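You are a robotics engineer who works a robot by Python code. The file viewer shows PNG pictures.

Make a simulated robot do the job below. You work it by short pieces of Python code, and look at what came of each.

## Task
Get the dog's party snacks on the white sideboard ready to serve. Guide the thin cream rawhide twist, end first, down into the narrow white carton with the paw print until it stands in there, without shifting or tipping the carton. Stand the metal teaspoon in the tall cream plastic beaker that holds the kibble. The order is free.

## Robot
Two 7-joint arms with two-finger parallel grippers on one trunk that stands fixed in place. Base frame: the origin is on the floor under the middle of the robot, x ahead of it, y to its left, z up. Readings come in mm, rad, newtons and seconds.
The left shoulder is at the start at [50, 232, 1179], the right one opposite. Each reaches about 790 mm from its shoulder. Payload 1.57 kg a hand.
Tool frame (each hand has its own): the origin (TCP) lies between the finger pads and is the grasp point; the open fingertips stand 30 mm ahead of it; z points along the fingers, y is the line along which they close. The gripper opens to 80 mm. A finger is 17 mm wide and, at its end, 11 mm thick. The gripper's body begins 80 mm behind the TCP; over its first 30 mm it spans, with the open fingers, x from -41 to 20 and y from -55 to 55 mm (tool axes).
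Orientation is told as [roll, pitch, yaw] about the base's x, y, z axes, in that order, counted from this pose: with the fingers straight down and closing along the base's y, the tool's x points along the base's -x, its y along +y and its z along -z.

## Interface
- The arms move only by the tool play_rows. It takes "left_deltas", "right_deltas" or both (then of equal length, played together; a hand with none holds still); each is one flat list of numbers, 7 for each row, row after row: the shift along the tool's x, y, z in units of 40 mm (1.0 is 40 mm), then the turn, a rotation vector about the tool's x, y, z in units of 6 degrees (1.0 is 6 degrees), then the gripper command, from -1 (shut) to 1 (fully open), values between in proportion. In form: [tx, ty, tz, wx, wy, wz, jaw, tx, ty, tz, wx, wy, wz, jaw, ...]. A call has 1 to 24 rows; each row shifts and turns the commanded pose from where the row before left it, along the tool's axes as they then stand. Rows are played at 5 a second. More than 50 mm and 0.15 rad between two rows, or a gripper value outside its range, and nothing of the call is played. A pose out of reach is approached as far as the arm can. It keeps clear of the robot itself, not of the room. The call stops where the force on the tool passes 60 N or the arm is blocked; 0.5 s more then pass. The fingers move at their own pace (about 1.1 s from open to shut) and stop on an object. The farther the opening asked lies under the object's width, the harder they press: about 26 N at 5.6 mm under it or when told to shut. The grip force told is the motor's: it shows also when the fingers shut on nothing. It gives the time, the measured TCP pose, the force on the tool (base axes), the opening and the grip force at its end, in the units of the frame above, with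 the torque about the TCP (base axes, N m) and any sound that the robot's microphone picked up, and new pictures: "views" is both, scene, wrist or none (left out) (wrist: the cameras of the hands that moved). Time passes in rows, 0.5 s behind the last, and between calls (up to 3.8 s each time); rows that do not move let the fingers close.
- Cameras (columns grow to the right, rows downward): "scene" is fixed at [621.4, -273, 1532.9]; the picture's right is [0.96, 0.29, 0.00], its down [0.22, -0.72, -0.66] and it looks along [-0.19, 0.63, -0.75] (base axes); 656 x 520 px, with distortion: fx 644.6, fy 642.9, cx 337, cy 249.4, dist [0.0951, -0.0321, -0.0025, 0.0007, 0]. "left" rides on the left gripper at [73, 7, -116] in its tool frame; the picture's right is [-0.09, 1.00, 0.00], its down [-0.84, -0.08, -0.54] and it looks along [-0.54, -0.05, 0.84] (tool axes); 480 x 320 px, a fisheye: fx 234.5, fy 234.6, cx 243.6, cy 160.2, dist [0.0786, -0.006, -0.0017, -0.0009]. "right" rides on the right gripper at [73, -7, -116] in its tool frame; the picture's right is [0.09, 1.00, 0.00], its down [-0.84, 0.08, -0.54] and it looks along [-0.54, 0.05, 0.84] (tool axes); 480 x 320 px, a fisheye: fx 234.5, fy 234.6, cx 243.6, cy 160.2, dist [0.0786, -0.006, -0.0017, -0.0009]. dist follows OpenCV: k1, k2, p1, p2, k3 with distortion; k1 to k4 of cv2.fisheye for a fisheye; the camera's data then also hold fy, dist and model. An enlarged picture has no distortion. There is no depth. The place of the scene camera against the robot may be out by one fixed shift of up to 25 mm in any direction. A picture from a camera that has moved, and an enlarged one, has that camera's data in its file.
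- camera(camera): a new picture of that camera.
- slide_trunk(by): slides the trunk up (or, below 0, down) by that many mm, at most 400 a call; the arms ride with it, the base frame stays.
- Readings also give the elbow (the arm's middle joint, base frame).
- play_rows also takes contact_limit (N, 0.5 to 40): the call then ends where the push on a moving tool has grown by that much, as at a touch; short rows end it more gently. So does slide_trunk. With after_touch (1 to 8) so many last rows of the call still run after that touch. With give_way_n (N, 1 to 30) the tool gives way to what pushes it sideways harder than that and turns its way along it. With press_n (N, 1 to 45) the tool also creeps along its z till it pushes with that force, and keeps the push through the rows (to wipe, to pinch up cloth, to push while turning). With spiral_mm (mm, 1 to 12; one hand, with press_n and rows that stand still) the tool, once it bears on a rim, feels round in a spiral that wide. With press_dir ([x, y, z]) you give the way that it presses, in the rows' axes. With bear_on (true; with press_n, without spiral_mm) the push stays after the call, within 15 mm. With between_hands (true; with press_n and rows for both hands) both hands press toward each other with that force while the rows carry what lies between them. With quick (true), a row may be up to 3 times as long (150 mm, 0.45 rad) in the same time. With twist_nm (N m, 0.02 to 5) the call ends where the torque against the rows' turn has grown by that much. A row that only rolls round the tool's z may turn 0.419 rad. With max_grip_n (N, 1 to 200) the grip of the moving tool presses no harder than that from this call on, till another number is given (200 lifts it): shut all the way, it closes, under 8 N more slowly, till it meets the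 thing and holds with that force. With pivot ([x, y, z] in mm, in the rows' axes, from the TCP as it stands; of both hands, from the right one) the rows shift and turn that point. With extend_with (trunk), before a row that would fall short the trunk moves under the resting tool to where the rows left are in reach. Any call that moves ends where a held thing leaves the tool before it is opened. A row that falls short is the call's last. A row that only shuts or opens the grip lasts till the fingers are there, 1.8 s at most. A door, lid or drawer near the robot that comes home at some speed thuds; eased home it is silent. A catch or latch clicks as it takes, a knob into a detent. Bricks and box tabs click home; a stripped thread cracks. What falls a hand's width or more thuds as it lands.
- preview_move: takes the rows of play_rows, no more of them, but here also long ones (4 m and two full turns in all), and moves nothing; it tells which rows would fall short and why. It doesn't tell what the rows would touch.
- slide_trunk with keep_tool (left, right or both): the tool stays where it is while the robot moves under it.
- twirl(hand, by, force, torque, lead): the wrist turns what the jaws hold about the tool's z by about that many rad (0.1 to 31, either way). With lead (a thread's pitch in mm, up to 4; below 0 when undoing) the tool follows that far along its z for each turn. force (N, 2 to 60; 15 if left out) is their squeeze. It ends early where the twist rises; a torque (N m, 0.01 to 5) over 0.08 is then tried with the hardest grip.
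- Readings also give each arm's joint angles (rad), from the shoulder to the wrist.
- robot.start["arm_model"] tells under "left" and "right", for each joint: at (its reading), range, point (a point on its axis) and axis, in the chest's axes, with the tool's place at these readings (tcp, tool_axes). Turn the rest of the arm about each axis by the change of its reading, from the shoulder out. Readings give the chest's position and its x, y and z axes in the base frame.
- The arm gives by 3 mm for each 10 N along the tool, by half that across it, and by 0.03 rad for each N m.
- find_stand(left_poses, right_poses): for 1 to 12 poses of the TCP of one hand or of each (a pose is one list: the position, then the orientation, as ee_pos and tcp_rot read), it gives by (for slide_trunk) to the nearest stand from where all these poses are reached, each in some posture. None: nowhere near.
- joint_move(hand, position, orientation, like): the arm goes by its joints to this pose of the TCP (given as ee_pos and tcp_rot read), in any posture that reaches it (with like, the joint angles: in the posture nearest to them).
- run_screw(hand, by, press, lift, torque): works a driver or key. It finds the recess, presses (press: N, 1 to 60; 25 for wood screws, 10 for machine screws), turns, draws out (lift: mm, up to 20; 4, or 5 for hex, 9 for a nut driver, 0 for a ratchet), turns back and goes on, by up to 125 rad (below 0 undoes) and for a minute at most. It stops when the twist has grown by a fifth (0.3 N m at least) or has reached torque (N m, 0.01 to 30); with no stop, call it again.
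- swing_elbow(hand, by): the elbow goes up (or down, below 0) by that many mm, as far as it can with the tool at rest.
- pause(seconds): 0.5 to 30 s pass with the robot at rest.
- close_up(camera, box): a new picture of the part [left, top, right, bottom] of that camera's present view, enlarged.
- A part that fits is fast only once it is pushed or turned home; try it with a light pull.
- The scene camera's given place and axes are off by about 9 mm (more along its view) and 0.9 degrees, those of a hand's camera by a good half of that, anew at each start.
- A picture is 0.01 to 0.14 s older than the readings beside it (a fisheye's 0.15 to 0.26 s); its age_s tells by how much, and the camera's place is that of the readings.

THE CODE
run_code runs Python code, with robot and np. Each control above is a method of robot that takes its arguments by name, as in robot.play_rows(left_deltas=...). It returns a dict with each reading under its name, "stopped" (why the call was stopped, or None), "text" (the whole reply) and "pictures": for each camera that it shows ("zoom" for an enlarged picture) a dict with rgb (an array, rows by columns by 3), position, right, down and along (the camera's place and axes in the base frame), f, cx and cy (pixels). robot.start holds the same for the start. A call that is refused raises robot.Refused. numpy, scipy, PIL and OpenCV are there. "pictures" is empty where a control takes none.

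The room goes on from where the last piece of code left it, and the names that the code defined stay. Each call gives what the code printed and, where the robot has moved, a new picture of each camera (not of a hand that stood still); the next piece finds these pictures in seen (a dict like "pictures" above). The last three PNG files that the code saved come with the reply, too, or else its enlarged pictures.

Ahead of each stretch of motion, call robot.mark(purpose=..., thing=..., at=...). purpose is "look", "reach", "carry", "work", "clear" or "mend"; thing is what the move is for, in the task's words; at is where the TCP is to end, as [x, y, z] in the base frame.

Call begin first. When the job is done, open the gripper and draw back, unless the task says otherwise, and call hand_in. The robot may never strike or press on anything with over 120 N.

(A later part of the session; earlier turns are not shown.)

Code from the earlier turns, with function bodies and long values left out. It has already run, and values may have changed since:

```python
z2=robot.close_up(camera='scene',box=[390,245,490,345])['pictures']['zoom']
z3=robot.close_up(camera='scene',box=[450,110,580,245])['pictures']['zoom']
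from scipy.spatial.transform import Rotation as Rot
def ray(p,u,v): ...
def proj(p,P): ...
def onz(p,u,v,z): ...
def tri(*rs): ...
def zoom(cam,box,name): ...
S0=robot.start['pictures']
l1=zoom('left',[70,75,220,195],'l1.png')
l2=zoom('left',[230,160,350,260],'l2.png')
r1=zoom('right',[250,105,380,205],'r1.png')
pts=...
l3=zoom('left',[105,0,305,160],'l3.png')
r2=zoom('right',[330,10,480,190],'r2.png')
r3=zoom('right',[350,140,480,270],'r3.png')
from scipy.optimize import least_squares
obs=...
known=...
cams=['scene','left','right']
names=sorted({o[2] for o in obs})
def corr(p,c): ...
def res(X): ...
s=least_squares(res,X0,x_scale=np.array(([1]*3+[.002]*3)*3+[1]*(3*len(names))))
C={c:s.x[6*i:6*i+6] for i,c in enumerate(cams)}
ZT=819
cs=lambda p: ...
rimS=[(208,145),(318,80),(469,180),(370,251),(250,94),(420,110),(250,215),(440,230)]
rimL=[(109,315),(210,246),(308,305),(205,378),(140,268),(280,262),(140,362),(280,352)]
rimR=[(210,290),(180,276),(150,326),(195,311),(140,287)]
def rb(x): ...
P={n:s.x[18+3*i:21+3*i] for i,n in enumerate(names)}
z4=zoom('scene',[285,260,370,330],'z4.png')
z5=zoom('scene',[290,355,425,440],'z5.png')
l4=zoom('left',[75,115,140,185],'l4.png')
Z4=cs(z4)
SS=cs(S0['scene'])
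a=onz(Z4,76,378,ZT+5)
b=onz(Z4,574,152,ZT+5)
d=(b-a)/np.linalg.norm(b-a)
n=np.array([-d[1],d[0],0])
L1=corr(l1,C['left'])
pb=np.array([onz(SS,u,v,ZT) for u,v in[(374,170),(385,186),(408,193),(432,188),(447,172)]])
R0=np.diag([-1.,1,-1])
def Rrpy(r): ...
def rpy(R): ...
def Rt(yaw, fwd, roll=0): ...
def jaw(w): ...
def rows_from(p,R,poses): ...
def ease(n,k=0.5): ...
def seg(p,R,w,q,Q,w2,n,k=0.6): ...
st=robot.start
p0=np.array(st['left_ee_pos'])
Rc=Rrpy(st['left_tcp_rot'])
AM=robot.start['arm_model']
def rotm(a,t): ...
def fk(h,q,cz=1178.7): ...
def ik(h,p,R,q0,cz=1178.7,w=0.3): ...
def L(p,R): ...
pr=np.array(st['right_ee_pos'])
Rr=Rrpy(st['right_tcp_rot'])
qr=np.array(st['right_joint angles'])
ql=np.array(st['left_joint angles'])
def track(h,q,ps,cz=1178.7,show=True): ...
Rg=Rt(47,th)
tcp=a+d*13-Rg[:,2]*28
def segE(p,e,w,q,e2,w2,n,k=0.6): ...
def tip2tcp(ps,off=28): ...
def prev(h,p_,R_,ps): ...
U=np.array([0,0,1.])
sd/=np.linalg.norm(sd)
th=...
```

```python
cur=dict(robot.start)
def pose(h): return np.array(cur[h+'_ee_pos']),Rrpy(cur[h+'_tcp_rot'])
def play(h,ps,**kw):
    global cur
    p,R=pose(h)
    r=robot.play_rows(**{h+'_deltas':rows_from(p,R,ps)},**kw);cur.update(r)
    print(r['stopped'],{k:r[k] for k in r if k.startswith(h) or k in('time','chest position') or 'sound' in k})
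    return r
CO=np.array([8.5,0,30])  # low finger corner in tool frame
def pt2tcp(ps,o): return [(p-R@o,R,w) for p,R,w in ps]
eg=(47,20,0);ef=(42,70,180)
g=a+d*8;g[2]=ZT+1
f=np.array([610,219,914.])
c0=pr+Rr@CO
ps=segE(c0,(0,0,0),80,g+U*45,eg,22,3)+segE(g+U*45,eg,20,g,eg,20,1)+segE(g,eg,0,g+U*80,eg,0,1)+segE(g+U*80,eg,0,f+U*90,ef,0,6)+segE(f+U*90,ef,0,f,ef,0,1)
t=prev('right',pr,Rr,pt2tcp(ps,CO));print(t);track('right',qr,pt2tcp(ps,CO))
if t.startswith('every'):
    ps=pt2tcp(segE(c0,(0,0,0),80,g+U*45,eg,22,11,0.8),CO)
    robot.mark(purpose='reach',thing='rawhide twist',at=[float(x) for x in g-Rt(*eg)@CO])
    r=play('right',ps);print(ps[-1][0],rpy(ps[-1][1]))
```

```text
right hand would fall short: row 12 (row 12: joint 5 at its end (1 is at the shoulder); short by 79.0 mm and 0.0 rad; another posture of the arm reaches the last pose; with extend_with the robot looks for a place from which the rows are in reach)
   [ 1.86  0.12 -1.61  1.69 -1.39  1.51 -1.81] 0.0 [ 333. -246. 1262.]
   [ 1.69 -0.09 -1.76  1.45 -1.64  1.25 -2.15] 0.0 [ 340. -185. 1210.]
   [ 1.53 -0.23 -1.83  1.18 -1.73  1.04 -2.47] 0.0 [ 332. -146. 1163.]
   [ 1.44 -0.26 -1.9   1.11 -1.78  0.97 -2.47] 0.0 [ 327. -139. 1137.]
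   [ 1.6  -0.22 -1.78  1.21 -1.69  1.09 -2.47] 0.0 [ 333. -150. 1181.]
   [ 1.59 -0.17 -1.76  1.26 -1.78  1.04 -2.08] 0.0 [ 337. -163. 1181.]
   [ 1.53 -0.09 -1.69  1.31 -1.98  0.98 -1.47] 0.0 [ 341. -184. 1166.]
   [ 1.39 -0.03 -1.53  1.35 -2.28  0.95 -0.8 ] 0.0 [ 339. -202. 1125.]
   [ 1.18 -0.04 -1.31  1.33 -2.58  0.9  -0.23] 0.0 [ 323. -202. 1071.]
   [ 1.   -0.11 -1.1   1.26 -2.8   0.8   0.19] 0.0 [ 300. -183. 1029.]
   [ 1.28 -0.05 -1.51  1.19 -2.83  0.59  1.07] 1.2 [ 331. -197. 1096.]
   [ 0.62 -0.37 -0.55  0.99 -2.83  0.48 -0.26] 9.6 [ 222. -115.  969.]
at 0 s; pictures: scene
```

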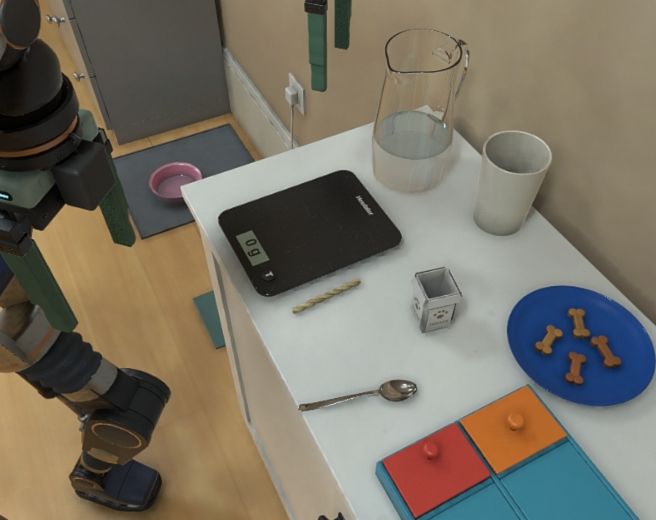

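```python
for th in(20,25,30):
  for yaw in(15,22,30):
    eg=(47,th,0);ef=(yaw,90-th,180)
    ps=segE(c0,(0,0,0),80,g+U*45,eg,22,3)+segE(g+U*45,eg,20,g,eg,20,1)+segE(g,eg,0,g+U*80,eg,0,1)+segE(g+U*80,eg,0,f+U*90,ef,0,6)+segE(f+U*90,ef,0,f,ef,0,3)
    ps=pt2tcp(ps,CO)
    q=track('right',qr,ps,show=False)
    print(th,yaw,prev('right',pr,Rr,ps)[:140],q.round(2),np.linalg.norm(fk('right',q)[0]-ps[-1][0]).round(1))
```

```text
20 15 right hand would fall short: row 13, 14 (row 13: joint 2, 5 at its end (1 is at the shoulder); short by 10.0 mm and 0.0 rad; the last pose i [ 1.39 -0.37 -2.05  0.94 -2.83  0.92  1.84] 14.3
20 22 every row is in reach [ 1.44 -0.37 -2.16  0.95 -2.83  0.82  1.91] 6.1
20 30 right hand would fall short: row 14 (row 14: joint 2, 5 at its end (1 is at the shoulder); short by 11.0 mm and 0.017 rad; another posture o [ 1.54 -0.37 -2.3   0.98 -2.83  0.67  2.04] 3.1
25 15 right hand would fall short: row 14 (row 14: joint 2, 5 at its end (1 is at the shoulder); short by 9.0 mm and 0.0 rad; another posture of t [ 1.33 -0.37 -1.92  0.89 -2.83  0.93  1.68] 9.2
25 22 every row is in reach [ 1.37 -0.36 -2.    0.9  -2.83  0.82  1.72] 0.0
25 30 every row is in reach [ 1.46 -0.3  -2.12  0.98 -2.83  0.66  1.82] 0.0
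30 15 right hand would fall short: row 14 (row 14: joint 2, 5 at its end (1 is at the shoulder); short by 9.0 mm and 0.0 rad; the last pose is in  [ 1.27 -0.37 -1.74  0.86 -2.83  0.95  1.49] 6.9
30 22 every row is in reach [ 1.26 -0.33 -1.73  0.88 -2.83  0.86  1.41] 0.0
30 30 every row is in reach [ 1.23 -0.24 -1.65  0.96 -2.83  0.74  1.24] 0.0
at 0 s; pictures: scene
```

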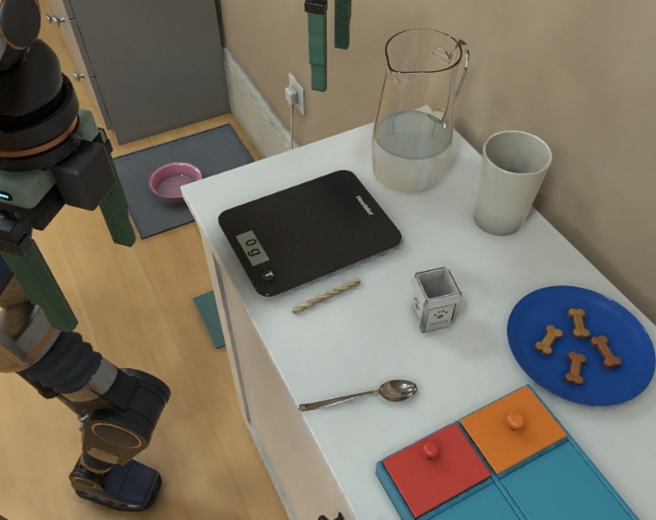

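```python
eg=(47,28,0);ef=(30,62,180)
ps=segE(c0,(0,0,0),80,g+U*45,eg,22,3)+segE(g+U*45,eg,20,g,eg,20,1)+segE(g,eg,0,g+U*80,eg,0,1)+segE(g+U*80,eg,0,f+U*90,ef,0,12)+segE(f+U*90,ef,0,f,ef,0,6)
t=prev('right',pr,Rr,pt2tcp(ps,CO));print(t)
if t.startswith('every'):
    ps=pt2tcp(segE(c0,(0,0,0),80,g+U*42,eg,22,12,0.8),CO)
    robot.mark(purpose='reach',thing='rawhide twist',at=[float(x) for x in g-Rt(*eg)@CO])
    r=play('right',ps);print(ps[-1][0],rpy(ps[-1][1]))
```

```text
every row is in reach
None {'time': 3.1, 'right_ee_pos': [442.7, 171.9, 891.7], 'right_tcp_rot': [0.002, -0.486, 0.822], 'right_force': [0.0, 0.4, 0.4], 'right_moment': [0.0, 0.0, 0.02], 'right_grip_width': 21.3, 'right_gripper_force': 0.1, 'right_joint angles': [1.517, -0.14, -1.857, 1.358, -1.939, 0.93, -2.288], 'right_elbow': [337.4, -171.1, 1158.3], "right joints allow a turn about the tool's z of": [4.712, -0.698], 'chest position': [-0.0, 0.3, 1178.7]}
[441.758 173.529 892.479] [ 0.    -0.489  0.82 ]
at 3 s; pictures: scene, right
```

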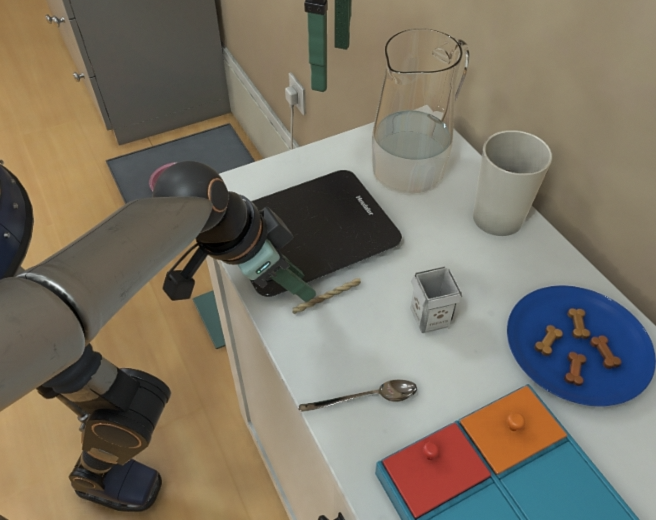

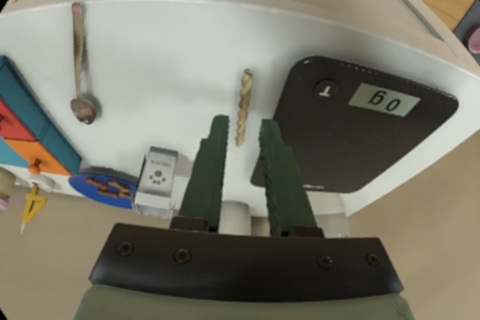

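```python
r4=zoom('right',[190,55,310,175],'r4.png')
r5=zoom('right',[290,50,430,150],'r5.png')
s6=zoom('scene',[260,245,370,335],'s6.png')
pose1=pose('right')
```

```text
at 3 s; pictures: r4.png, r5.png, s6.png
```

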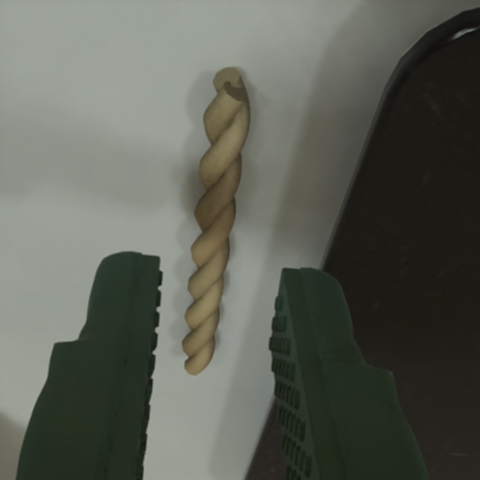

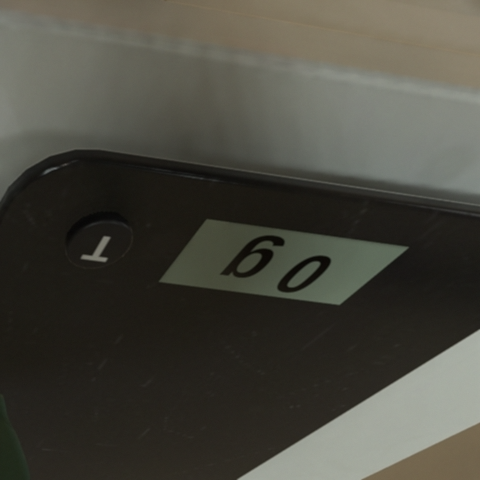

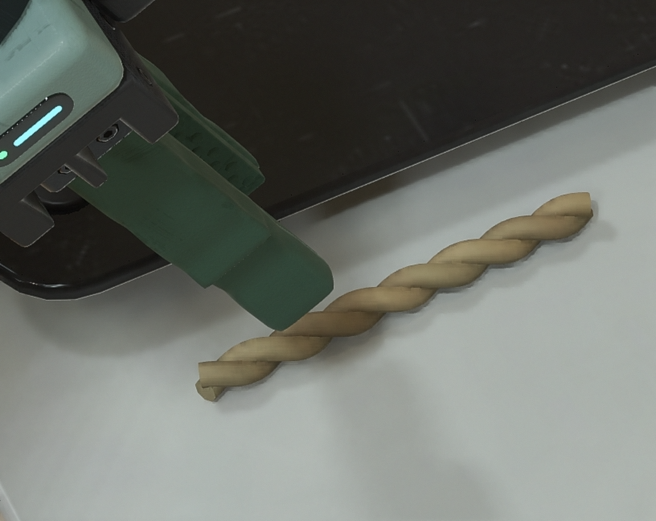

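```python
r6=zoom('right',[25,0,145,130],'r6.png')
r7=zoom('right',[115,140,200,225],'r7.png')
```

```text
at 3 s; pictures: r6.png, r7.png
```

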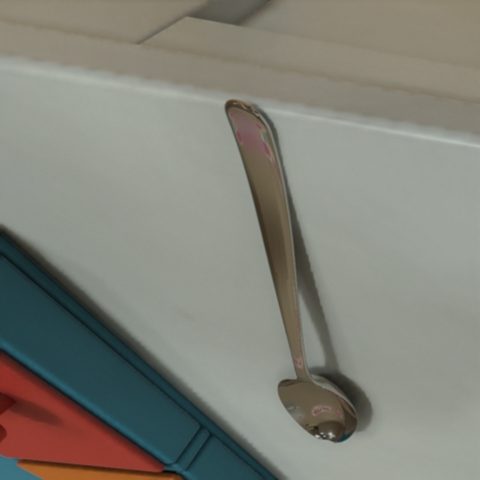

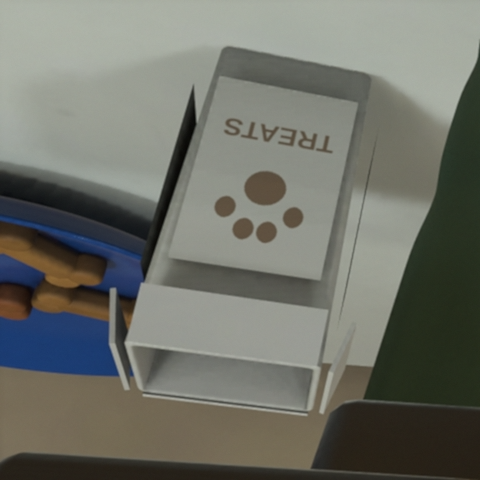

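```python
for p_ in(l1,l2,l3,l4,S0['left']): p_['Rt']=Rc
for p_ in(r1,r2,r3,S0['right']): p_['Rt']=Rr
for p_ in(r4,r5,r6,r7): p_['Rt']=pose1[1]
def corr(p,c):
    T=p.get('Rt',np.eye(3))
    R=Rot.from_rotvec(T@c[3:]).as_matrix();q=dict(p)
    q['position']=p['position']+T@c[:3]
    for k in('right','down','along'): q[k]=R@p[k]
    return q
obs+=[('right',r5,'d1',409,247),('right',r5,'d2',339,305),('right',r5,'d3',159,281),('right',r5,'d4',207,219),('right',r5,'T',98,249),
('right',r4,'tw_near',231,85),('right',r4,'tw_far',196,364),('right',r6,'sp_end',238,101),('right',r6,'sp_neck',303,378),('right',r6,'sp_tip',333,441),
('scene',s6,'tw_near',205,382),('scene',s6,'tw_far',590,206),
('right',r7,'c1',128,343),('right',r7,'c2',319,367),('right',r7,'c3',310,407),('right',r7,'c4',140,390),
('scene',z2,'c1',267,285),('scene',z2,'c2',207,154),('scene',z2,'c3',360,121),('scene',z2,'c4',428,251),
('right',r7,'paw',265,188),('scene',z2,'paw',209,319),('right',r7,'cb',223,46),('scene',z2,'cb',236,460)]
W=lambda ps,v:tuple(ps[0]+ps[1]@np.array(v,float))
known+=[('right',r4,W(pose1,(8.5,-11.5,30)),159,257),('right',r4,W(pose1,(8.5,11.5,30)),282,268),('scene',s6,W(pose1,(-8.5,11.5,30)),265,181)]
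def bundle():
    global C,P,names,s
    names=sorted({o[2] for o in obs})
    X0=np.concatenate([np.zeros(18)]+[tri(*[ray(o[1],o[3],o[4]) for o in obs if o[2]==n])[0] for n in names])
    def res(X):
        C={c:X[6*i:6*i+6] for i,c in enumerate(cams)};P={n:X[18+3*i:21+3*i] for i,n in enumerate(names)}
        r=[]
        for c,p,n,u,v in obs:
            d=np.linalg.norm(P[n]-p['position']);sg=np.hypot(1.0,p['f']/d*(0.9 if n in pts else 0.5))
            r+=list((proj(corr(p,C[c]),P[n])[0]-(u,v))/sg)
        for c,p,Q,u,v in known:
            d=np.linalg.norm(Q-p['position']); r+=list((proj(corr(p,C[c]),Q)[0]-(u,v))/(p['f']/d*1.0))
        r+=list(C['scene'][:3]/15)+list(C['scene'][3:]/0.01)
        for c in cams[1:]: r+=list(C[c][:3]/3)+list(C[c][3:]/0.005)
        return np.array(r)
    s=least_squares(res,X0,x_scale=np.array(([1]*3+[.002]*3)*3+[1]*(3*len(names))))
    C={c:s.x[6*i:6*i+6] for i,c in enumerate(cams)};print(C,s.cost,np.abs(s.fun).max())
    P={n:s.x[18+3*i:21+3*i] for i,n in enumerate(names)}
    for n in names: print(n,P[n].round(1))
bundle()
R4=corr(r4,C['right'])
for z in(821,824,827):
    print(z,[ (onz(R4,u,v,z)-pose1[0])@pose1[1][:,1] for u,v in[(231,85),(226,125),(215,210),(205,285),(196,364)]])
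print(proj(R4,[W(pose1,(8.5,-11.5,30)),W(pose1,(8.5,11.5,30))]))
print('scale',[(onz(R4,u,v,834)-pose1[0])@pose1[1][:,1] for u,v in[(383,95),(322,265)]], 'dia',42/r4['f']*np.linalg.norm(P['tw_near']+d*20-R4['position']))
```

```text
{'scene': array([  5.908,   0.534, -27.499,  -0.006,  -0.015,   0.002]), 'left': array([-0.996, -6.021,  2.889,  0.007, -0.001, -0.009]), 'right': array([-2.21 , -1.515, -4.284, -0.006, -0.005, -0.006])} 32.40688000133004 2.006884183885331
H [468.2 383.4 837.1]
T [395.4 207.  839.2]
c1 [605.4 187.9 895. ]
c2 [584.4 220.5 894.9]
c3 [616.6 241.3 894.5]
c4 [638.4 208.7 894.9]
cb [606.3 190.7 819.6]
corner [199.3 342.5 816.7]
corner2 [517.6 658.  819.5]
d1 [326.9 258.7 837.2]
d2 [343.9 275.4 837.3]
d3 [386.2 232.6 837.1]
d4 [369.3 215.5 837.2]
paw [593.  202.8 856.4]
r [494.9 355.9 838. ]
sp_end [491.7  47.  820.9]
sp_neck [575.4  88.6 831.3]
sp_tip [617.  110.5 827.9]
tw_far [510.4 245.7 823.8]
tw_near [441.6 171.3 823.9]
821 [np.float64(0.5443346704127164), np.float64(0.5779242514892101), np.float64(0.5737547125811195), np.float64(0.4914290450255091), np.float64(0.8441937066995264)]
824 [np.float64(0.36940818672099124), np.float64(0.4023019360317379), np.float64(0.3982187720508126), np.float64(0.31759853852537484), np.float64(0.6630554324457627)]
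827 [np.float64(0.19448170302926596), np.float64(0.22667962057416283), np.float64(0.2226828315205073), np.float64(0.14376803202524055), np.float64(0.4819171581920345)]
[[156.107 252.787]
 [280.405 263.792]]
scale [np.float64(27.77616882729098), np.float64(26.191003879099053)] dia 9.526645117689752
at 3 s; pictures: none, as the robot has not moved
```

```python
a=P['tw_near'];b=P['tw_far'];d=(b-a);d[2]=0;d/=np.linalg.norm(d)
g=a+d*6;g[2]=820.0
p,R=pose('right')
ps=pt2tcp(segE(p+R@CO,eg,22,g,eg,22,6,0.7),CO)
r=play('right',ps,contact_limit=4)
p,R=pose('right');print('corner',p+R@CO,g)
if abs((p+R@CO)[2]-820.3)<1.5:
    r=robot.play_rows(right_deltas=[0,0,0,0,0,0,-1],max_grip_n=15);cur.update(r);print(r['text'])
zoom('right',[190,70,310,190],'a.png');zoom('scene',[260,255,370,345],'b.png');
```

```text
None {'time': 5.3, 'right_ee_pos': [439.4, 170.8, 850.4], 'right_tcp_rot': [0.002, -0.486, 0.822], 'right_force': [0.7, 0.6, 0.4], 'right_moment': [0.02, -0.02, -0.03], 'right_grip_width': 21.3, 'right_gripper_force': 0.1, 'right_joint angles': [1.44, -0.157, -1.915, 1.312, -2.007, 0.871, -2.264], 'right_elbow': [334.7, -169.8, 1134.5], "right joints allow a turn about the tool's z of": [4.014, -0.873], 'chest position': [-0.0, 0.3, 1178.7]}
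corner [443.779 175.6   819.904] [445.646 175.748 820.   ]
time: 6.2
left_ee_pos: [426.1, 376.3, 1083.0]
left_tcp_rot: [0.0, -0.001, 0.001]
left_force: [-0.2, -0.5, 0.2]
left_mean force: [0.06, -0.27, 0.2]
left_moment: [0.01, 0.0, -0.01]
left_grip_width: 79.8
left_gripper_force: 0.0
left_joint angles: [-0.55, 2.18, 0.546, 1.672, 2.072, -1.436, 0.393]
left_elbow: [155.8, 467.1, 1321.8]
right_ee_pos: [439.4, 170.6, 850.8]
right_tcp_rot: [0.0, -0.492, 0.814]
right_force: [-0.3, 0.7, 0.3]
right_mean force: [0.02, -0.2, 0.2]
right_moment: [-0.05, 0.01, 0.0]
right_grip_width: 8.0
right_gripper_force: 15.6
right_joint angles: [1.442, -0.155, -1.918, 1.319, -2.021, 0.873, -2.244]
right_elbow: [332.8, -167.0, 1138.3]
right joints allow a turn about the tool's z of: [4.014, -0.873]
trunk travel left (down, up): [-347.0, 96.0]
chest position: [-0.0, 0.2, 1178.7]
chest axes: [[1.0, 0.0, 0.0], [0.0, 1.0, 0.0], [0.0, 0.0, 1.0]]
at 6 s; pictures: scene, right, a.png, b.png
```

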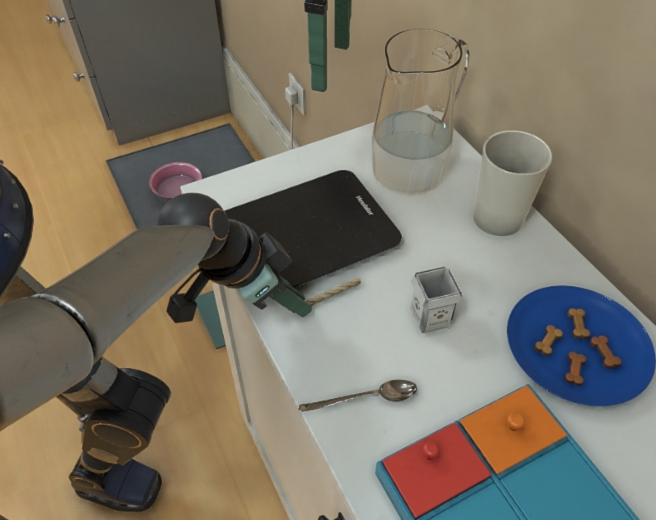

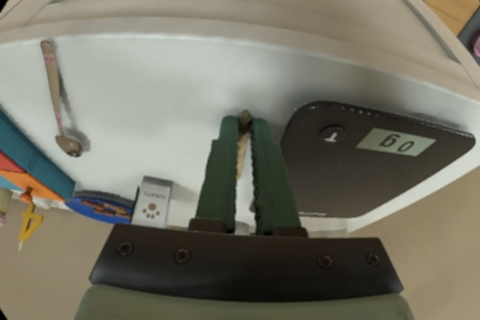

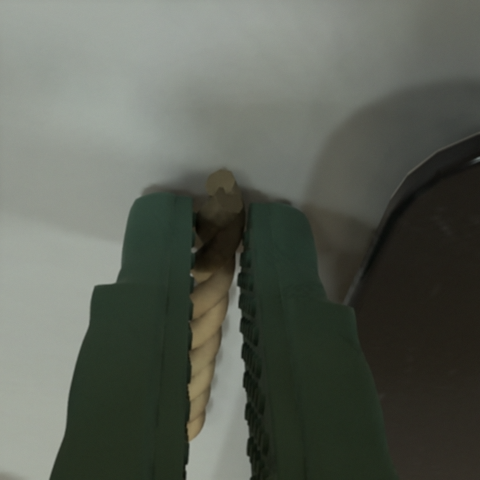

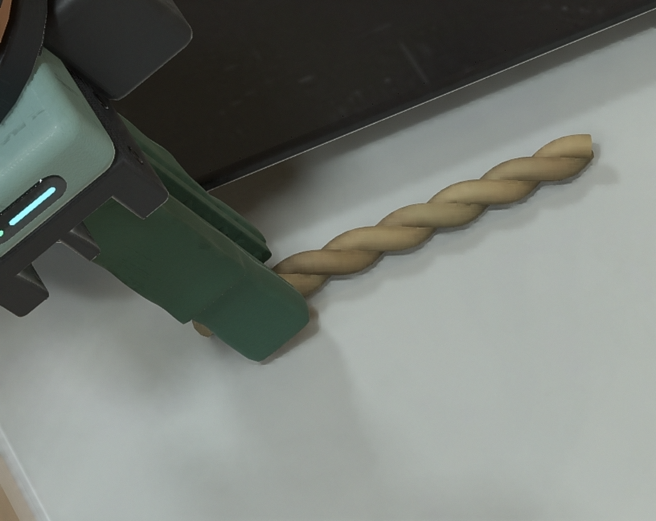

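```python
p,R=pose('right');TIP=R.T@(b-p);TOP=R.T@(a-p);print(TIP,TOP)
cc=np.mean([P[k] for k in('c1','c2','c3','c4')],0);print(cc)
Rf=Rt(*ef)
f_above=cc+U*18-Rf@TIP+Rf@CO
c1=p+R@CO
def ss(t): t=np.clip(t,0,1);return 3*t*t-2*t**3
def trap(t,a_=0.15):
    t=np.clip(t,0,1);v=1/(1-a_)
    return np.where(t<a_,v*t*t/(2*a_),np.where(t>1-a_,1-v*(1-t)**2/(2*a_),v*(t-a_/2)))
N=30;path=[]
for i in range(1,N+1):
    tr=float(trap((i-3)/(N-3)));tz=ss(i/17);txy=ss((i-3)/(N-3))
    c=c1+(f_above-c1)*np.array([txy,txy,tz]);e=np.array(eg)+(np.array(ef)-eg)*tr
    path.append((c,Rt(*e),0))
path=pt2tcp(path,CO)
print(np.array([q+Q@TIP for q,Q,_ in path]).round()[::3])
rw=np.array(rows_from(p,R,path)).reshape(-1,7);print(np.linalg.norm(rw[:,3:6],axis=1).max()*np.radians(6))
t=prev('right',p,R,path[1::2]+[(path[-1][0]-U*k,Rf,0) for k in(30,60,92)]);print(t)
if t.startswith('every'):
    robot.mark(purpose='carry',thing='rawhide twist',at=[float(x) for x in path[-1][0]-U*91])
    r=play('right',path[:6])
    if r['stopped'] is None and r['right_grip_width']>5: r=play('right',path[6:])
    pose2=pose('right')
    s7=zoom('scene',[380,170,510,345],'a.png');r8=zoom('right',[170,90,320,240],'b.png');r8['Rt']=pose2[1]
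```

```text
[-78.336  -0.09   72.595] [10.919 -1.065 24.673]
[611.19  214.594 894.82 ]
[[510. 246. 825.]
 [512. 245. 850.]
 [536. 228. 897.]
 [568. 197. 944.]
 [591. 168. 976.]
 [605. 148. 981.]
 [611. 143. 959.]
 [613. 154. 936.]
 [611. 180. 919.]
 [611. 208. 913.]]
0.15023889225898612
every row is in reach
None {'time': 7.9, 'right_ee_pos': [446.4, 171.3, 904.8], 'right_tcp_rot': [0.083, -0.509, 0.639], 'right_force': [-0.8, -0.9, 0.7], 'right_moment': [0.04, 0.01, 0.04], 'right_grip_width': 8.0, 'right_gripper_force': 15.9, 'right_joint angles': [1.525, -0.12, -1.829, 1.389, -1.977, 0.949, -2.107], 'right_elbow': [337.6, -177.4, 1159.3], "right joints allow a turn about the tool's z of": [4.538, -0.873], 'chest position': [-0.0, 0.2, 1178.7]}
None {'time': 13.2, 'right_ee_pos': [588.1, 199.8, 1016.0], 'right_tcp_rot': [-0.004, 1.081, -2.627], 'right_force': [0.4, 0.5, 0.4], 'right_moment': [-0.01, -0.03, 0.0], 'right_grip_width': 8.0, 'right_gripper_force': 15.3, 'right_joint angles': [1.346, -0.178, -1.484, 1.122, -2.73, 0.892, 1.103], 'right_elbow': [328.1, -159.7, 1117.3], "right joints allow a turn about the tool's z of": [2.094, -4.887], 'chest position': [-0.0, 0.3, 1178.5]}
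at 13 s; pictures: scene, right, a.png, b.png
```

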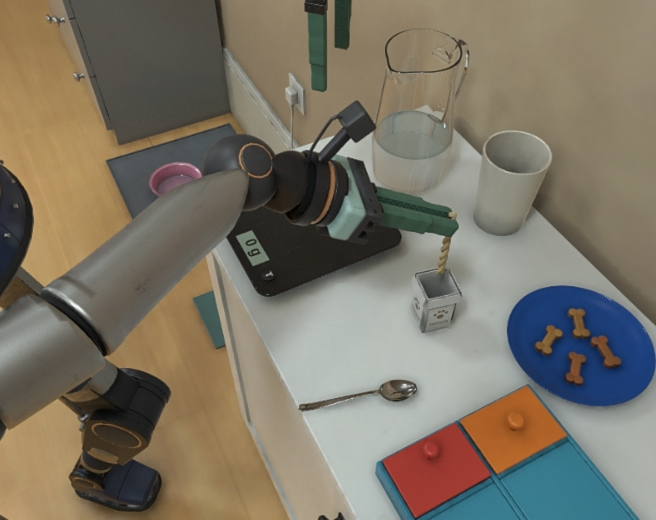

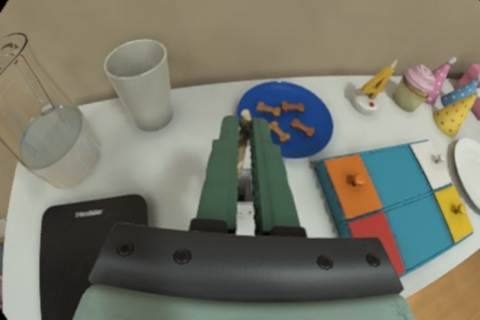

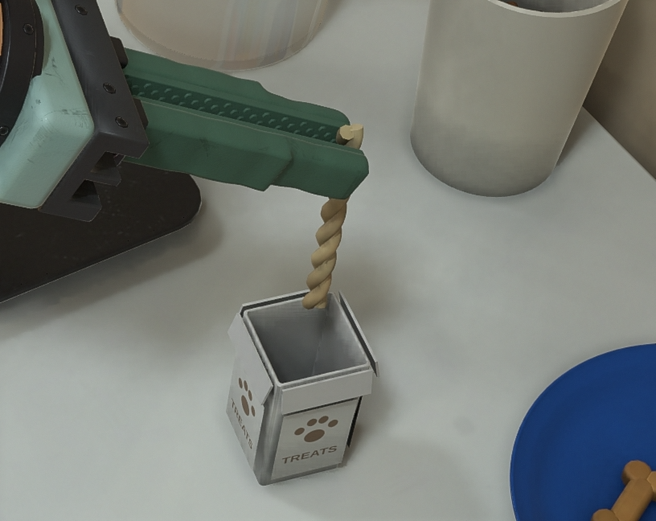

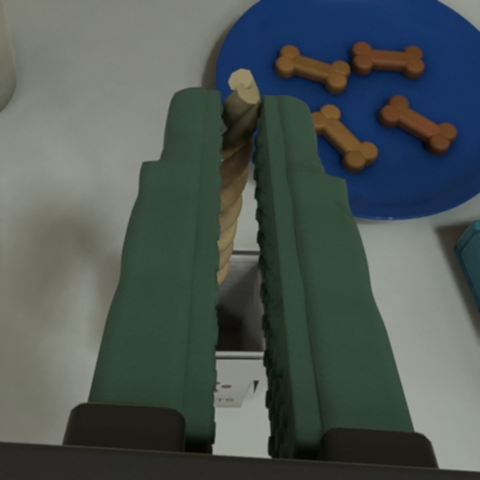

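```python
S7=corr(s7,C['scene']);R8=corr(r8,C['right'])
tp=np.array(W(pose2,TIP));print(tp,W(pose2,TOP),proj(S7,[tp,W(pose2,TOP)]),proj(R8,[tp,W(pose2,TOP)]))
print(tri(ray(S7,314,302),ray(R8,218,283)))
print(proj(R8,[P[k] for k in('c1','c2','c3','c4')]))
r9=zoom('right',[85,30,195,140],'a.png');r9['Rt']=pose2[1]
```

```text
[611.596 213.521 912.723] (np.float64(610.9484123154093), np.float64(214.0550253219446), np.float64(1014.0300007853816)) [[312.717 312.989]
 [349.186 134.271]] [[219.993 282.388]
 [247.463  96.398]]
(array([610.108, 213.764, 917.928]), [1.3, 1.3])
[[267.639 353.077]
 [158.105 351.244]
 [162.245 253.825]
 [265.275 254.71 ]]
at 13 s; pictures: a.png
```

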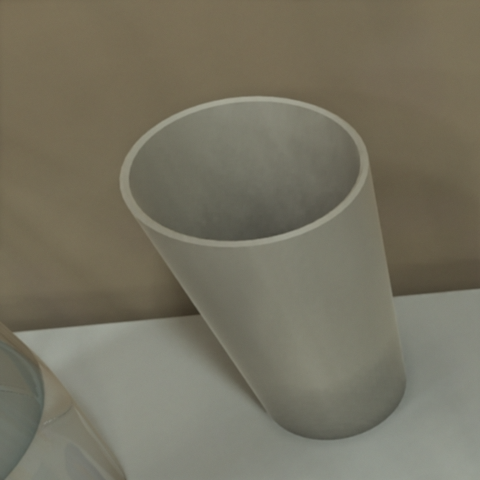

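```python
p,R=pose('right')
dzs=[15,35,55,72,80,84,86,88,89.5,91,92.5]
ps=[(p+np.array([-0.3,0.8,0])-U*k,Rf,0) for k in dzs]
r=play('right',ps,contact_limit=2.5)
print(W(pose('right'),TIP),W(pose('right'),(-8.5,0,30)))
zoom('scene',[385,235,495,345],'a.png');
```

```text
stopped in row 11 (right hand): the force on the tool changed by as much as was asked; the commanded pose now lies on the row's line, as far along as the tool got {'time': 18.2, 'right_ee_pos': [588.9, 201.3, 926.0], 'right_tcp_rot': [-0.004, 1.082, -2.616], 'right_force': [-0.1, 0.3, 1.3], 'right_moment': [0.02, 0.0, -0.03], 'right_grip_width': 8.0, 'right_gripper_force': 15.8, 'right_joint angles': [1.262, -0.22, -1.7, 0.97, -2.857, 0.712, 1.325], 'right_elbow': [316.0, -147.8, 1091.1], "right joints allow a turn about the tool's z of": [1.745, -4.887], 'chest position': [-0.2, -0.2, 1180.1]}
(np.float64(612.3330682350106), np.float64(215.33077100316794), np.float64(822.7499089907635)) (np.float64(608.2989669538683), np.float64(212.69035419367242), np.float64(904.4085685406129))
at 18 s; pictures: scene, right, a.png
```

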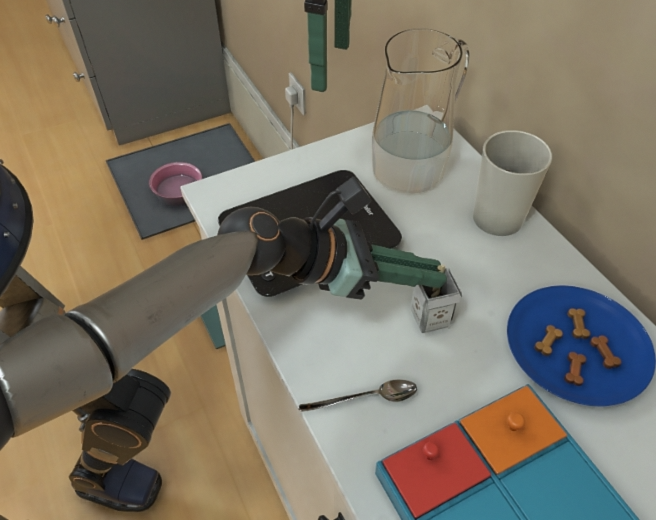

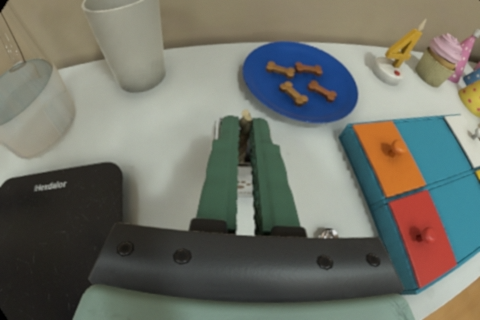

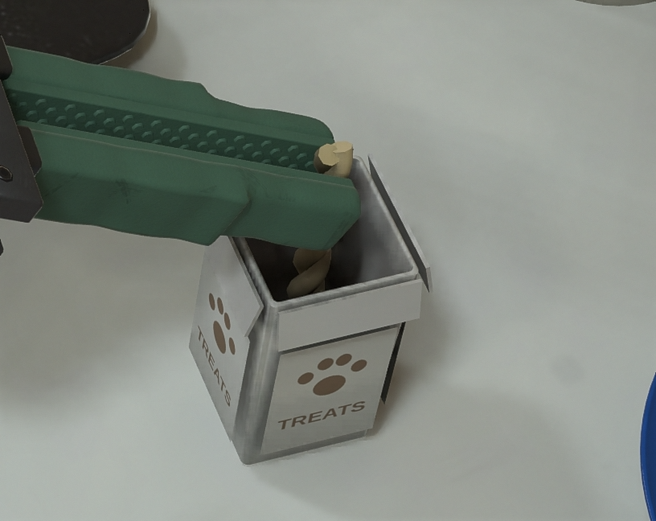

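```python
p,R=pose('right')
back=-Rf[:,2]
park=np.array([470,-250,1060.]);epk=(-5,58,180)
p1=p+back*30+U*22
ps=[(p,Rf,42),(p+back*8+U*8,Rf,42),(p1,Rf,46)]
c_=p1+back*130+U*50
for t in (1-(1-np.arange(1,15)/14)**1.25):
    q=(1-t)**2*p1+2*t*(1-t)*c_+t*t*park
    ps.append((q,Rt(*(np.array(ef)+(np.array(epk)-ef)*ss(t))),46+34*t))
rw=np.array(rows_from(p,R,ps)).reshape(-1,7);print(np.linalg.norm(rw[:,:3],axis=1)*40)
t=prev('right',p,R,ps);print(t)
if t.startswith('every') and np.linalg.norm(rw[:,:3],axis=1).max()<1.25:
    robot.mark(purpose='clear',thing='rawhide twist',at=[float(x) for x in park])
    ps[0]=(p,R,42)
    r=play('right',ps)
    zz=zoom('scene',[390,245,490,345],'a.png')
```

```text
[ 0.    13.715 31.132 28.132 28.167 29.106 30.683 32.631 34.714 36.737
 38.533 39.942 40.794 40.859 39.767 36.704 27.684]
every row is in reach
None {'time': 22.9, 'right_ee_pos': [467.5, -249.9, 1062.9], 'right_tcp_rot': [-0.007, 1.014, 3.053], 'right_force': [-0.1, 0.1, 0.1], 'right_moment': [-0.02, -0.01, -0.01], 'right_grip_width': 79.6, 'right_gripper_force': 0.0, 'right_joint angles': [1.574, 1.194, -1.599, 2.431, -2.588, 1.349, 1.454], 'right_elbow': [178.2, -499.6, 1180.5], "right joints allow a turn about the tool's z of": [2.269, -4.887], 'chest position': [0.3, 1.0, 1180.2]}
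at 23 s; pictures: scene, right, a.png
```

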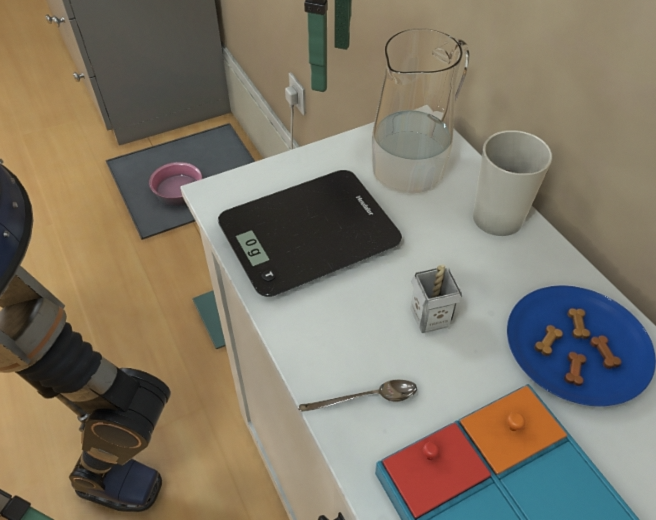

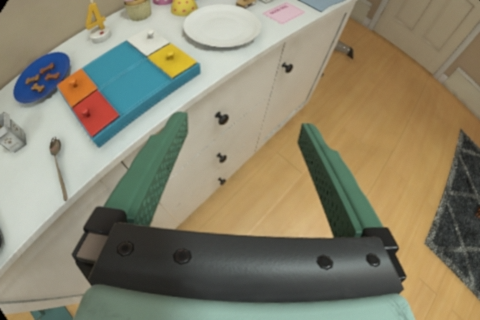

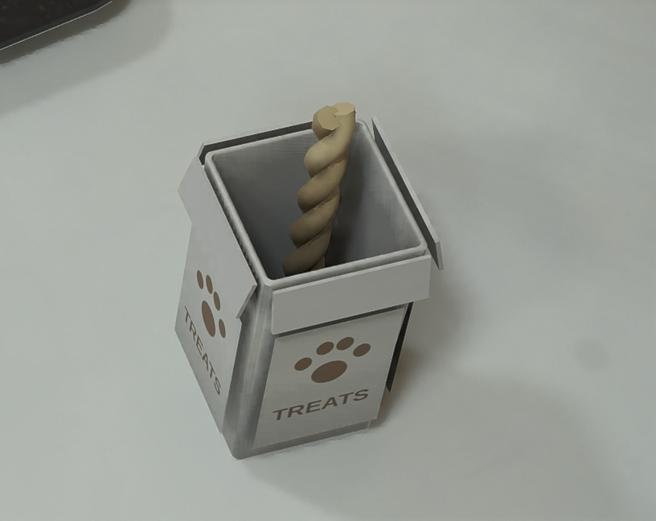

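```python
se=P['sp_end'];sd=P['sp_tip']-se;sd[2]=0;sd/=np.linalg.norm(sd);sn=np.array([-sd[1],sd[0],0]);syaw=np.degrees(np.arctan2(sd[1],sd[0]));print(syaw)
Z5=corr(z5,C['scene']);L4=corr(l4,C['left'])
def onplane(p,u,v):
    o,dd=ray(p,u,v);X=o+dd*((se-o)@sn)/(dd@sn);return round((X-se)@sd,1),round(X[2],1)
print([onplane(Z5,u,v) for u,v in[(42,310),(100,304),(150,295),(200,283),(250,271),(300,258),(350,245),(400,234),(432,232)]])
print([onplane(L4,u,v) for u,v in[(70,88),(110,121),(150,160),(190,206),(230,256),(270,299),(290,316)]])
# beaker refit
Z3=corr(z3,C['scene']);L2=corr(l2,C['left']);R3=corr(r3,C['right']);R9=corr(r9,C['right'])
rim9=[(120,180),(250,96),(369,160),(230,247),(160,122),(330,114),(160,231),(330,221)]
def rb(x): return [np.linalg.norm(onz(p,u,v,x[2])[:2]-x[:2])-x[3] for p,l in((Z3,rimS),(L2,rimL),(R3,rimR),(R9,rim9)) for u,v in l]
sb=least_squares(rb,[668,420,945,43]);print(sb.x,np.round(sb.fun,1))
th=40
es=(syaw,th,0);gs=se+sd*35;gs[2]=820.5
rng=np.random.default_rng(0);rg=np.array(AM['left']['range'])
for roll in(0,180):
  Rs=Rt(syaw,th,roll);pre=gs+U*130-Rs@CO
  sols=[]
  for i in range(60):
    q,e=ik('left',pre,Rs,rng.uniform(rg[:,0],rg[:,1]),w=0.05)
    if e<0.5: sols.append(q)
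  sols.sort(key=lambda q:np.abs(q-ql).sum())
  print('roll',roll,pre)
  for q in sols[:16]:
    T=np.array([fk('left',ql+(q-ql)*t)[0] for t in np.linspace(0,1,21)])
    u=(T[-1]-T[0])/np.linalg.norm(T[-1]-T[0])
    print(q.round(2),'elbow',fk('left',q)[2][3].round(),'dev',np.linalg.norm(np.cross(T-T[0],u),axis=1).max().round(),'mid',T[5].round(),T[10].round(),T[15].round())
```

```text
26.8772714337772
[(np.float64(0.3), np.float64(822.3)), (np.float64(14.2), np.float64(820.8)), (np.float64(26.2), np.float64(821.5)), (np.float64(38.2), np.float64(823.7)), (np.float64(50.2), np.float64(826.0)), (np.float64(62.2), np.float64(828.7)), (np.float64(74.2), np.float64(831.4)), (np.float64(86.3), np.float64(833.1)), (np.float64(94.1), np.float64(831.7))]
[(np.float64(-0.1), np.float64(821.0)), (np.float64(13.7), np.float64(820.2)), (np.float64(29.4), np.float64(821.2)), (np.float64(47.2), np.float64(824.6)), (np.float64(66.4), np.float64(829.4)), (np.float64(84.5), np.float64(832.0)), (np.float64(92.8), np.float64(831.8))]
[668.204 419.643 945.16   43.711] [-0.2  1.   0.5 -0.5 -0.   1.1 -1.1 -0.4 -0.8 -1.   0.9  2.4 -1.2 -0.3
 -0.   1.5  1.1 -0.8  0.6  2.2 -1.  -0.7 -3.9  0.6  2.7 -3.1 -3.7  1.1
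  3. ]
roll 0 [511.568  57.041 978.945]
[ 0.55 -0.37 -0.49  1.68 -0.66 -1.87  0.71] elbow [207. 117. 957.] dev 319.0 mid [365. 551. 968.] [359. 503. 804.] [454. 295. 780.]
[ 0.55 -0.37 -0.49  1.68 -0.66 -1.87  0.71] elbow [207. 117. 957.] dev 319.0 mid [365. 551. 968.] [359. 503. 804.] [454. 295. 780.]
[ 0.59 -0.3  -0.55  1.68 -0.57 -1.92  0.78] elbow [219. 134. 958.] dev 312.0 mid [363. 549. 970.] [357. 502. 811.] [453. 297. 786.]
[ 0.63 -0.25 -0.6   1.68 -0.49 -1.95  0.85] elbow [230. 149. 960.] dev 306.0 mid [361. 546. 973.] [356. 500. 816.] [452. 298. 791.]
[ 1.14  0.16 -1.21  1.68  0.42 -1.98  1.57] elbow [ 319.  261. 1062.] dev 246.0 mid [353. 516. 992.] [360. 450. 860.] [452. 267. 846.]
[ 1.14  0.16 -1.21  1.68  0.42 -1.98  1.57] elbow [ 319.  261. 1062.] dev 246.0 mid [353. 516. 992.] [360. 450. 860.] [452. 267. 846.]
[ 1.22  0.19 -1.31  1.68  0.53 -1.94  1.66] elbow [ 327.  269. 1083.] dev 238.0 mid [353. 512. 993.] [364. 439. 864.] [454. 256. 853.]
[ 1.29  0.2  -1.38  1.68  0.61 -1.9   1.72] elbow [ 332.  273. 1100.] dev 232.0 mid [354. 509. 993.] [367. 431. 866.] [455. 247. 858.]
[ 1.29  0.21 -1.39  1.68  0.61 -1.9   1.73] elbow [ 332.  273. 1102.] dev 232.0 mid [354. 508. 993.] [367. 430. 866.] [455. 246. 859.]
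[ 1.45  0.22 -1.57  1.68  0.79 -1.79  1.86] elbow [ 340.  277. 1145.] dev 218.0 mid [356. 501. 993.] [377. 407. 871.] [458. 219. 871.]
[ 1.52  0.22 -1.64  1.68  0.85 -1.74  1.9 ] elbow [ 341.  277. 1161.] dev 213.0 mid [357. 498. 993.] [381. 397. 873.] [459. 207. 875.]
[ 1.53  0.22 -1.65  1.68  0.86 -1.74  1.91] elbow [ 341.  276. 1164.] dev 212.0 mid [358. 498. 993.] [382. 395. 873.] [459. 206. 876.]
[ 1.67  0.19 -1.81  1.68  1.   -1.62  1.99] elbow [ 342.  270. 1203.] dev 200.0 mid [361. 490. 991.] [394. 369. 877.] [461. 174. 887.]
[ 1.76  0.17 -1.91  1.68  1.08 -1.54  2.04] elbow [ 340.  263. 1227.] dev 193.0 mid [364. 485. 989.] [401. 351. 879.] [460. 153. 893.]
[ 1.81  0.15 -1.97  1.68  1.13 -1.49  2.07] elbow [ 337.  258. 1241.] dev 189.0 mid [366. 482. 988.] [406. 338. 880.] [460. 138. 897.]
[ 1.93  0.09 -2.11  1.68  1.24 -1.36  2.12] elbow [ 330.  242. 1272.] dev 178.0 mid [370. 474. 985.] [417. 309. 885.] [456. 104. 906.]
roll 180 [499.952  51.154 968.018]
[ 0.5  -0.37 -0.52  1.7   2.46  1.87  0.74] elbow [196. 116. 950.] dev 200.0 mid [ 517.  430. 1070.] [ 559.  482. 1022.] [572. 351. 919.]
[ 0.5  -0.37 -0.52  1.7   2.46  1.87  0.74] elbow [196. 116. 950.] dev 200.0 mid [ 517.  430. 1070.] [ 559.  482. 1022.] [572. 351. 919.]
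[ 0.5  -0.37 -0.52  1.7   2.46  1.87  0.74] elbow [196. 116. 950.] dev 200.0 mid [ 517.  430. 1070.] [ 559.  482. 1022.] [572. 351. 919.]
[ 0.5  -0.37 -0.52  1.7   2.46  1.87  0.74] elbow [196. 116. 950.] dev 200.0 mid [ 517.  430. 1070.] [ 559.  482. 1022.] [572. 351. 919.]
[ 0.54 -0.31 -0.57  1.7   2.55  1.91  0.8 ] elbow [208. 132. 950.] dev 201.0 mid [ 519.  429. 1075.] [ 562.  484. 1028.] [576. 351. 922.]
[ 1.75  0.14 -1.94  1.7   1.08 -1.54 -1.05] elbow [ 341.  256. 1225.] dev 195.0 mid [362. 483. 985.] [397. 341. 874.] [451. 142. 888.]
[ 1.83  0.11 -2.02  1.7   1.15 -1.47 -1.01] elbow [ 337.  248. 1245.] dev 188.0 mid [364. 478. 984.] [404. 324. 877.] [449. 122. 894.]
[ 1.33  0.2  -1.47  1.7   0.67 -1.87 -1.33] elbow [ 335.  272. 1111.] dev 232.0 mid [352. 505. 989.] [364. 417. 862.] [446. 231. 855.]
[ 1.88  0.08 -2.08  1.7   1.2  -1.4  -0.98] elbow [ 334.  240. 1260.] dev 182.0 mid [367. 474. 982.] [410. 309. 879.] [447. 105. 898.]
[ 1.28  0.2  -1.42  1.7   0.61 -1.9  -1.37] elbow [ 331.  270. 1098.] dev 236.0 mid [351. 507. 989.] [362. 424. 861.] [445. 238. 852.]
[ 1.92  0.06 -2.12  1.7   1.23 -1.36 -0.97] elbow [ 331.  234. 1270.] dev 179.0 mid [369. 471. 981.] [413. 299. 881.] [446.  93. 901.]
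[ 1.15  0.17 -1.27  1.7   0.45 -1.97 -1.49] elbow [ 320.  262. 1064.] dev 249.0 mid [350. 513. 988.] [355. 442. 855.] [443. 257. 841.]
[ 0.62 -0.2  -0.67  1.7  -0.44 -1.98 -2.22] elbow [229. 160. 955.] dev 310.0 mid [356. 544. 969.] [347. 494. 813.] [440. 292. 786.]
[ 0.58 -0.26 -0.62  1.7  -0.52 -1.95 -2.28] elbow [218. 146. 952.] dev 316.0 mid [358. 546. 967.] [348. 496. 807.] [440. 292. 780.]
[ 0.55 -0.3  -0.59  1.7  -0.58 -1.92 -2.33] elbow [210. 136. 950.] dev 320.0 mid [359. 548. 965.] [348. 498. 803.] [440. 291. 776.]
[ 0.55 -0.31 -0.58  1.7  -0.59 -1.91 -2.34] elbow [208. 133. 950.] dev 321.0 mid [359. 548. 964.] [349. 498. 802.] [440. 290. 775.]
at 23 s; pictures: none, as the robot has not moved
```

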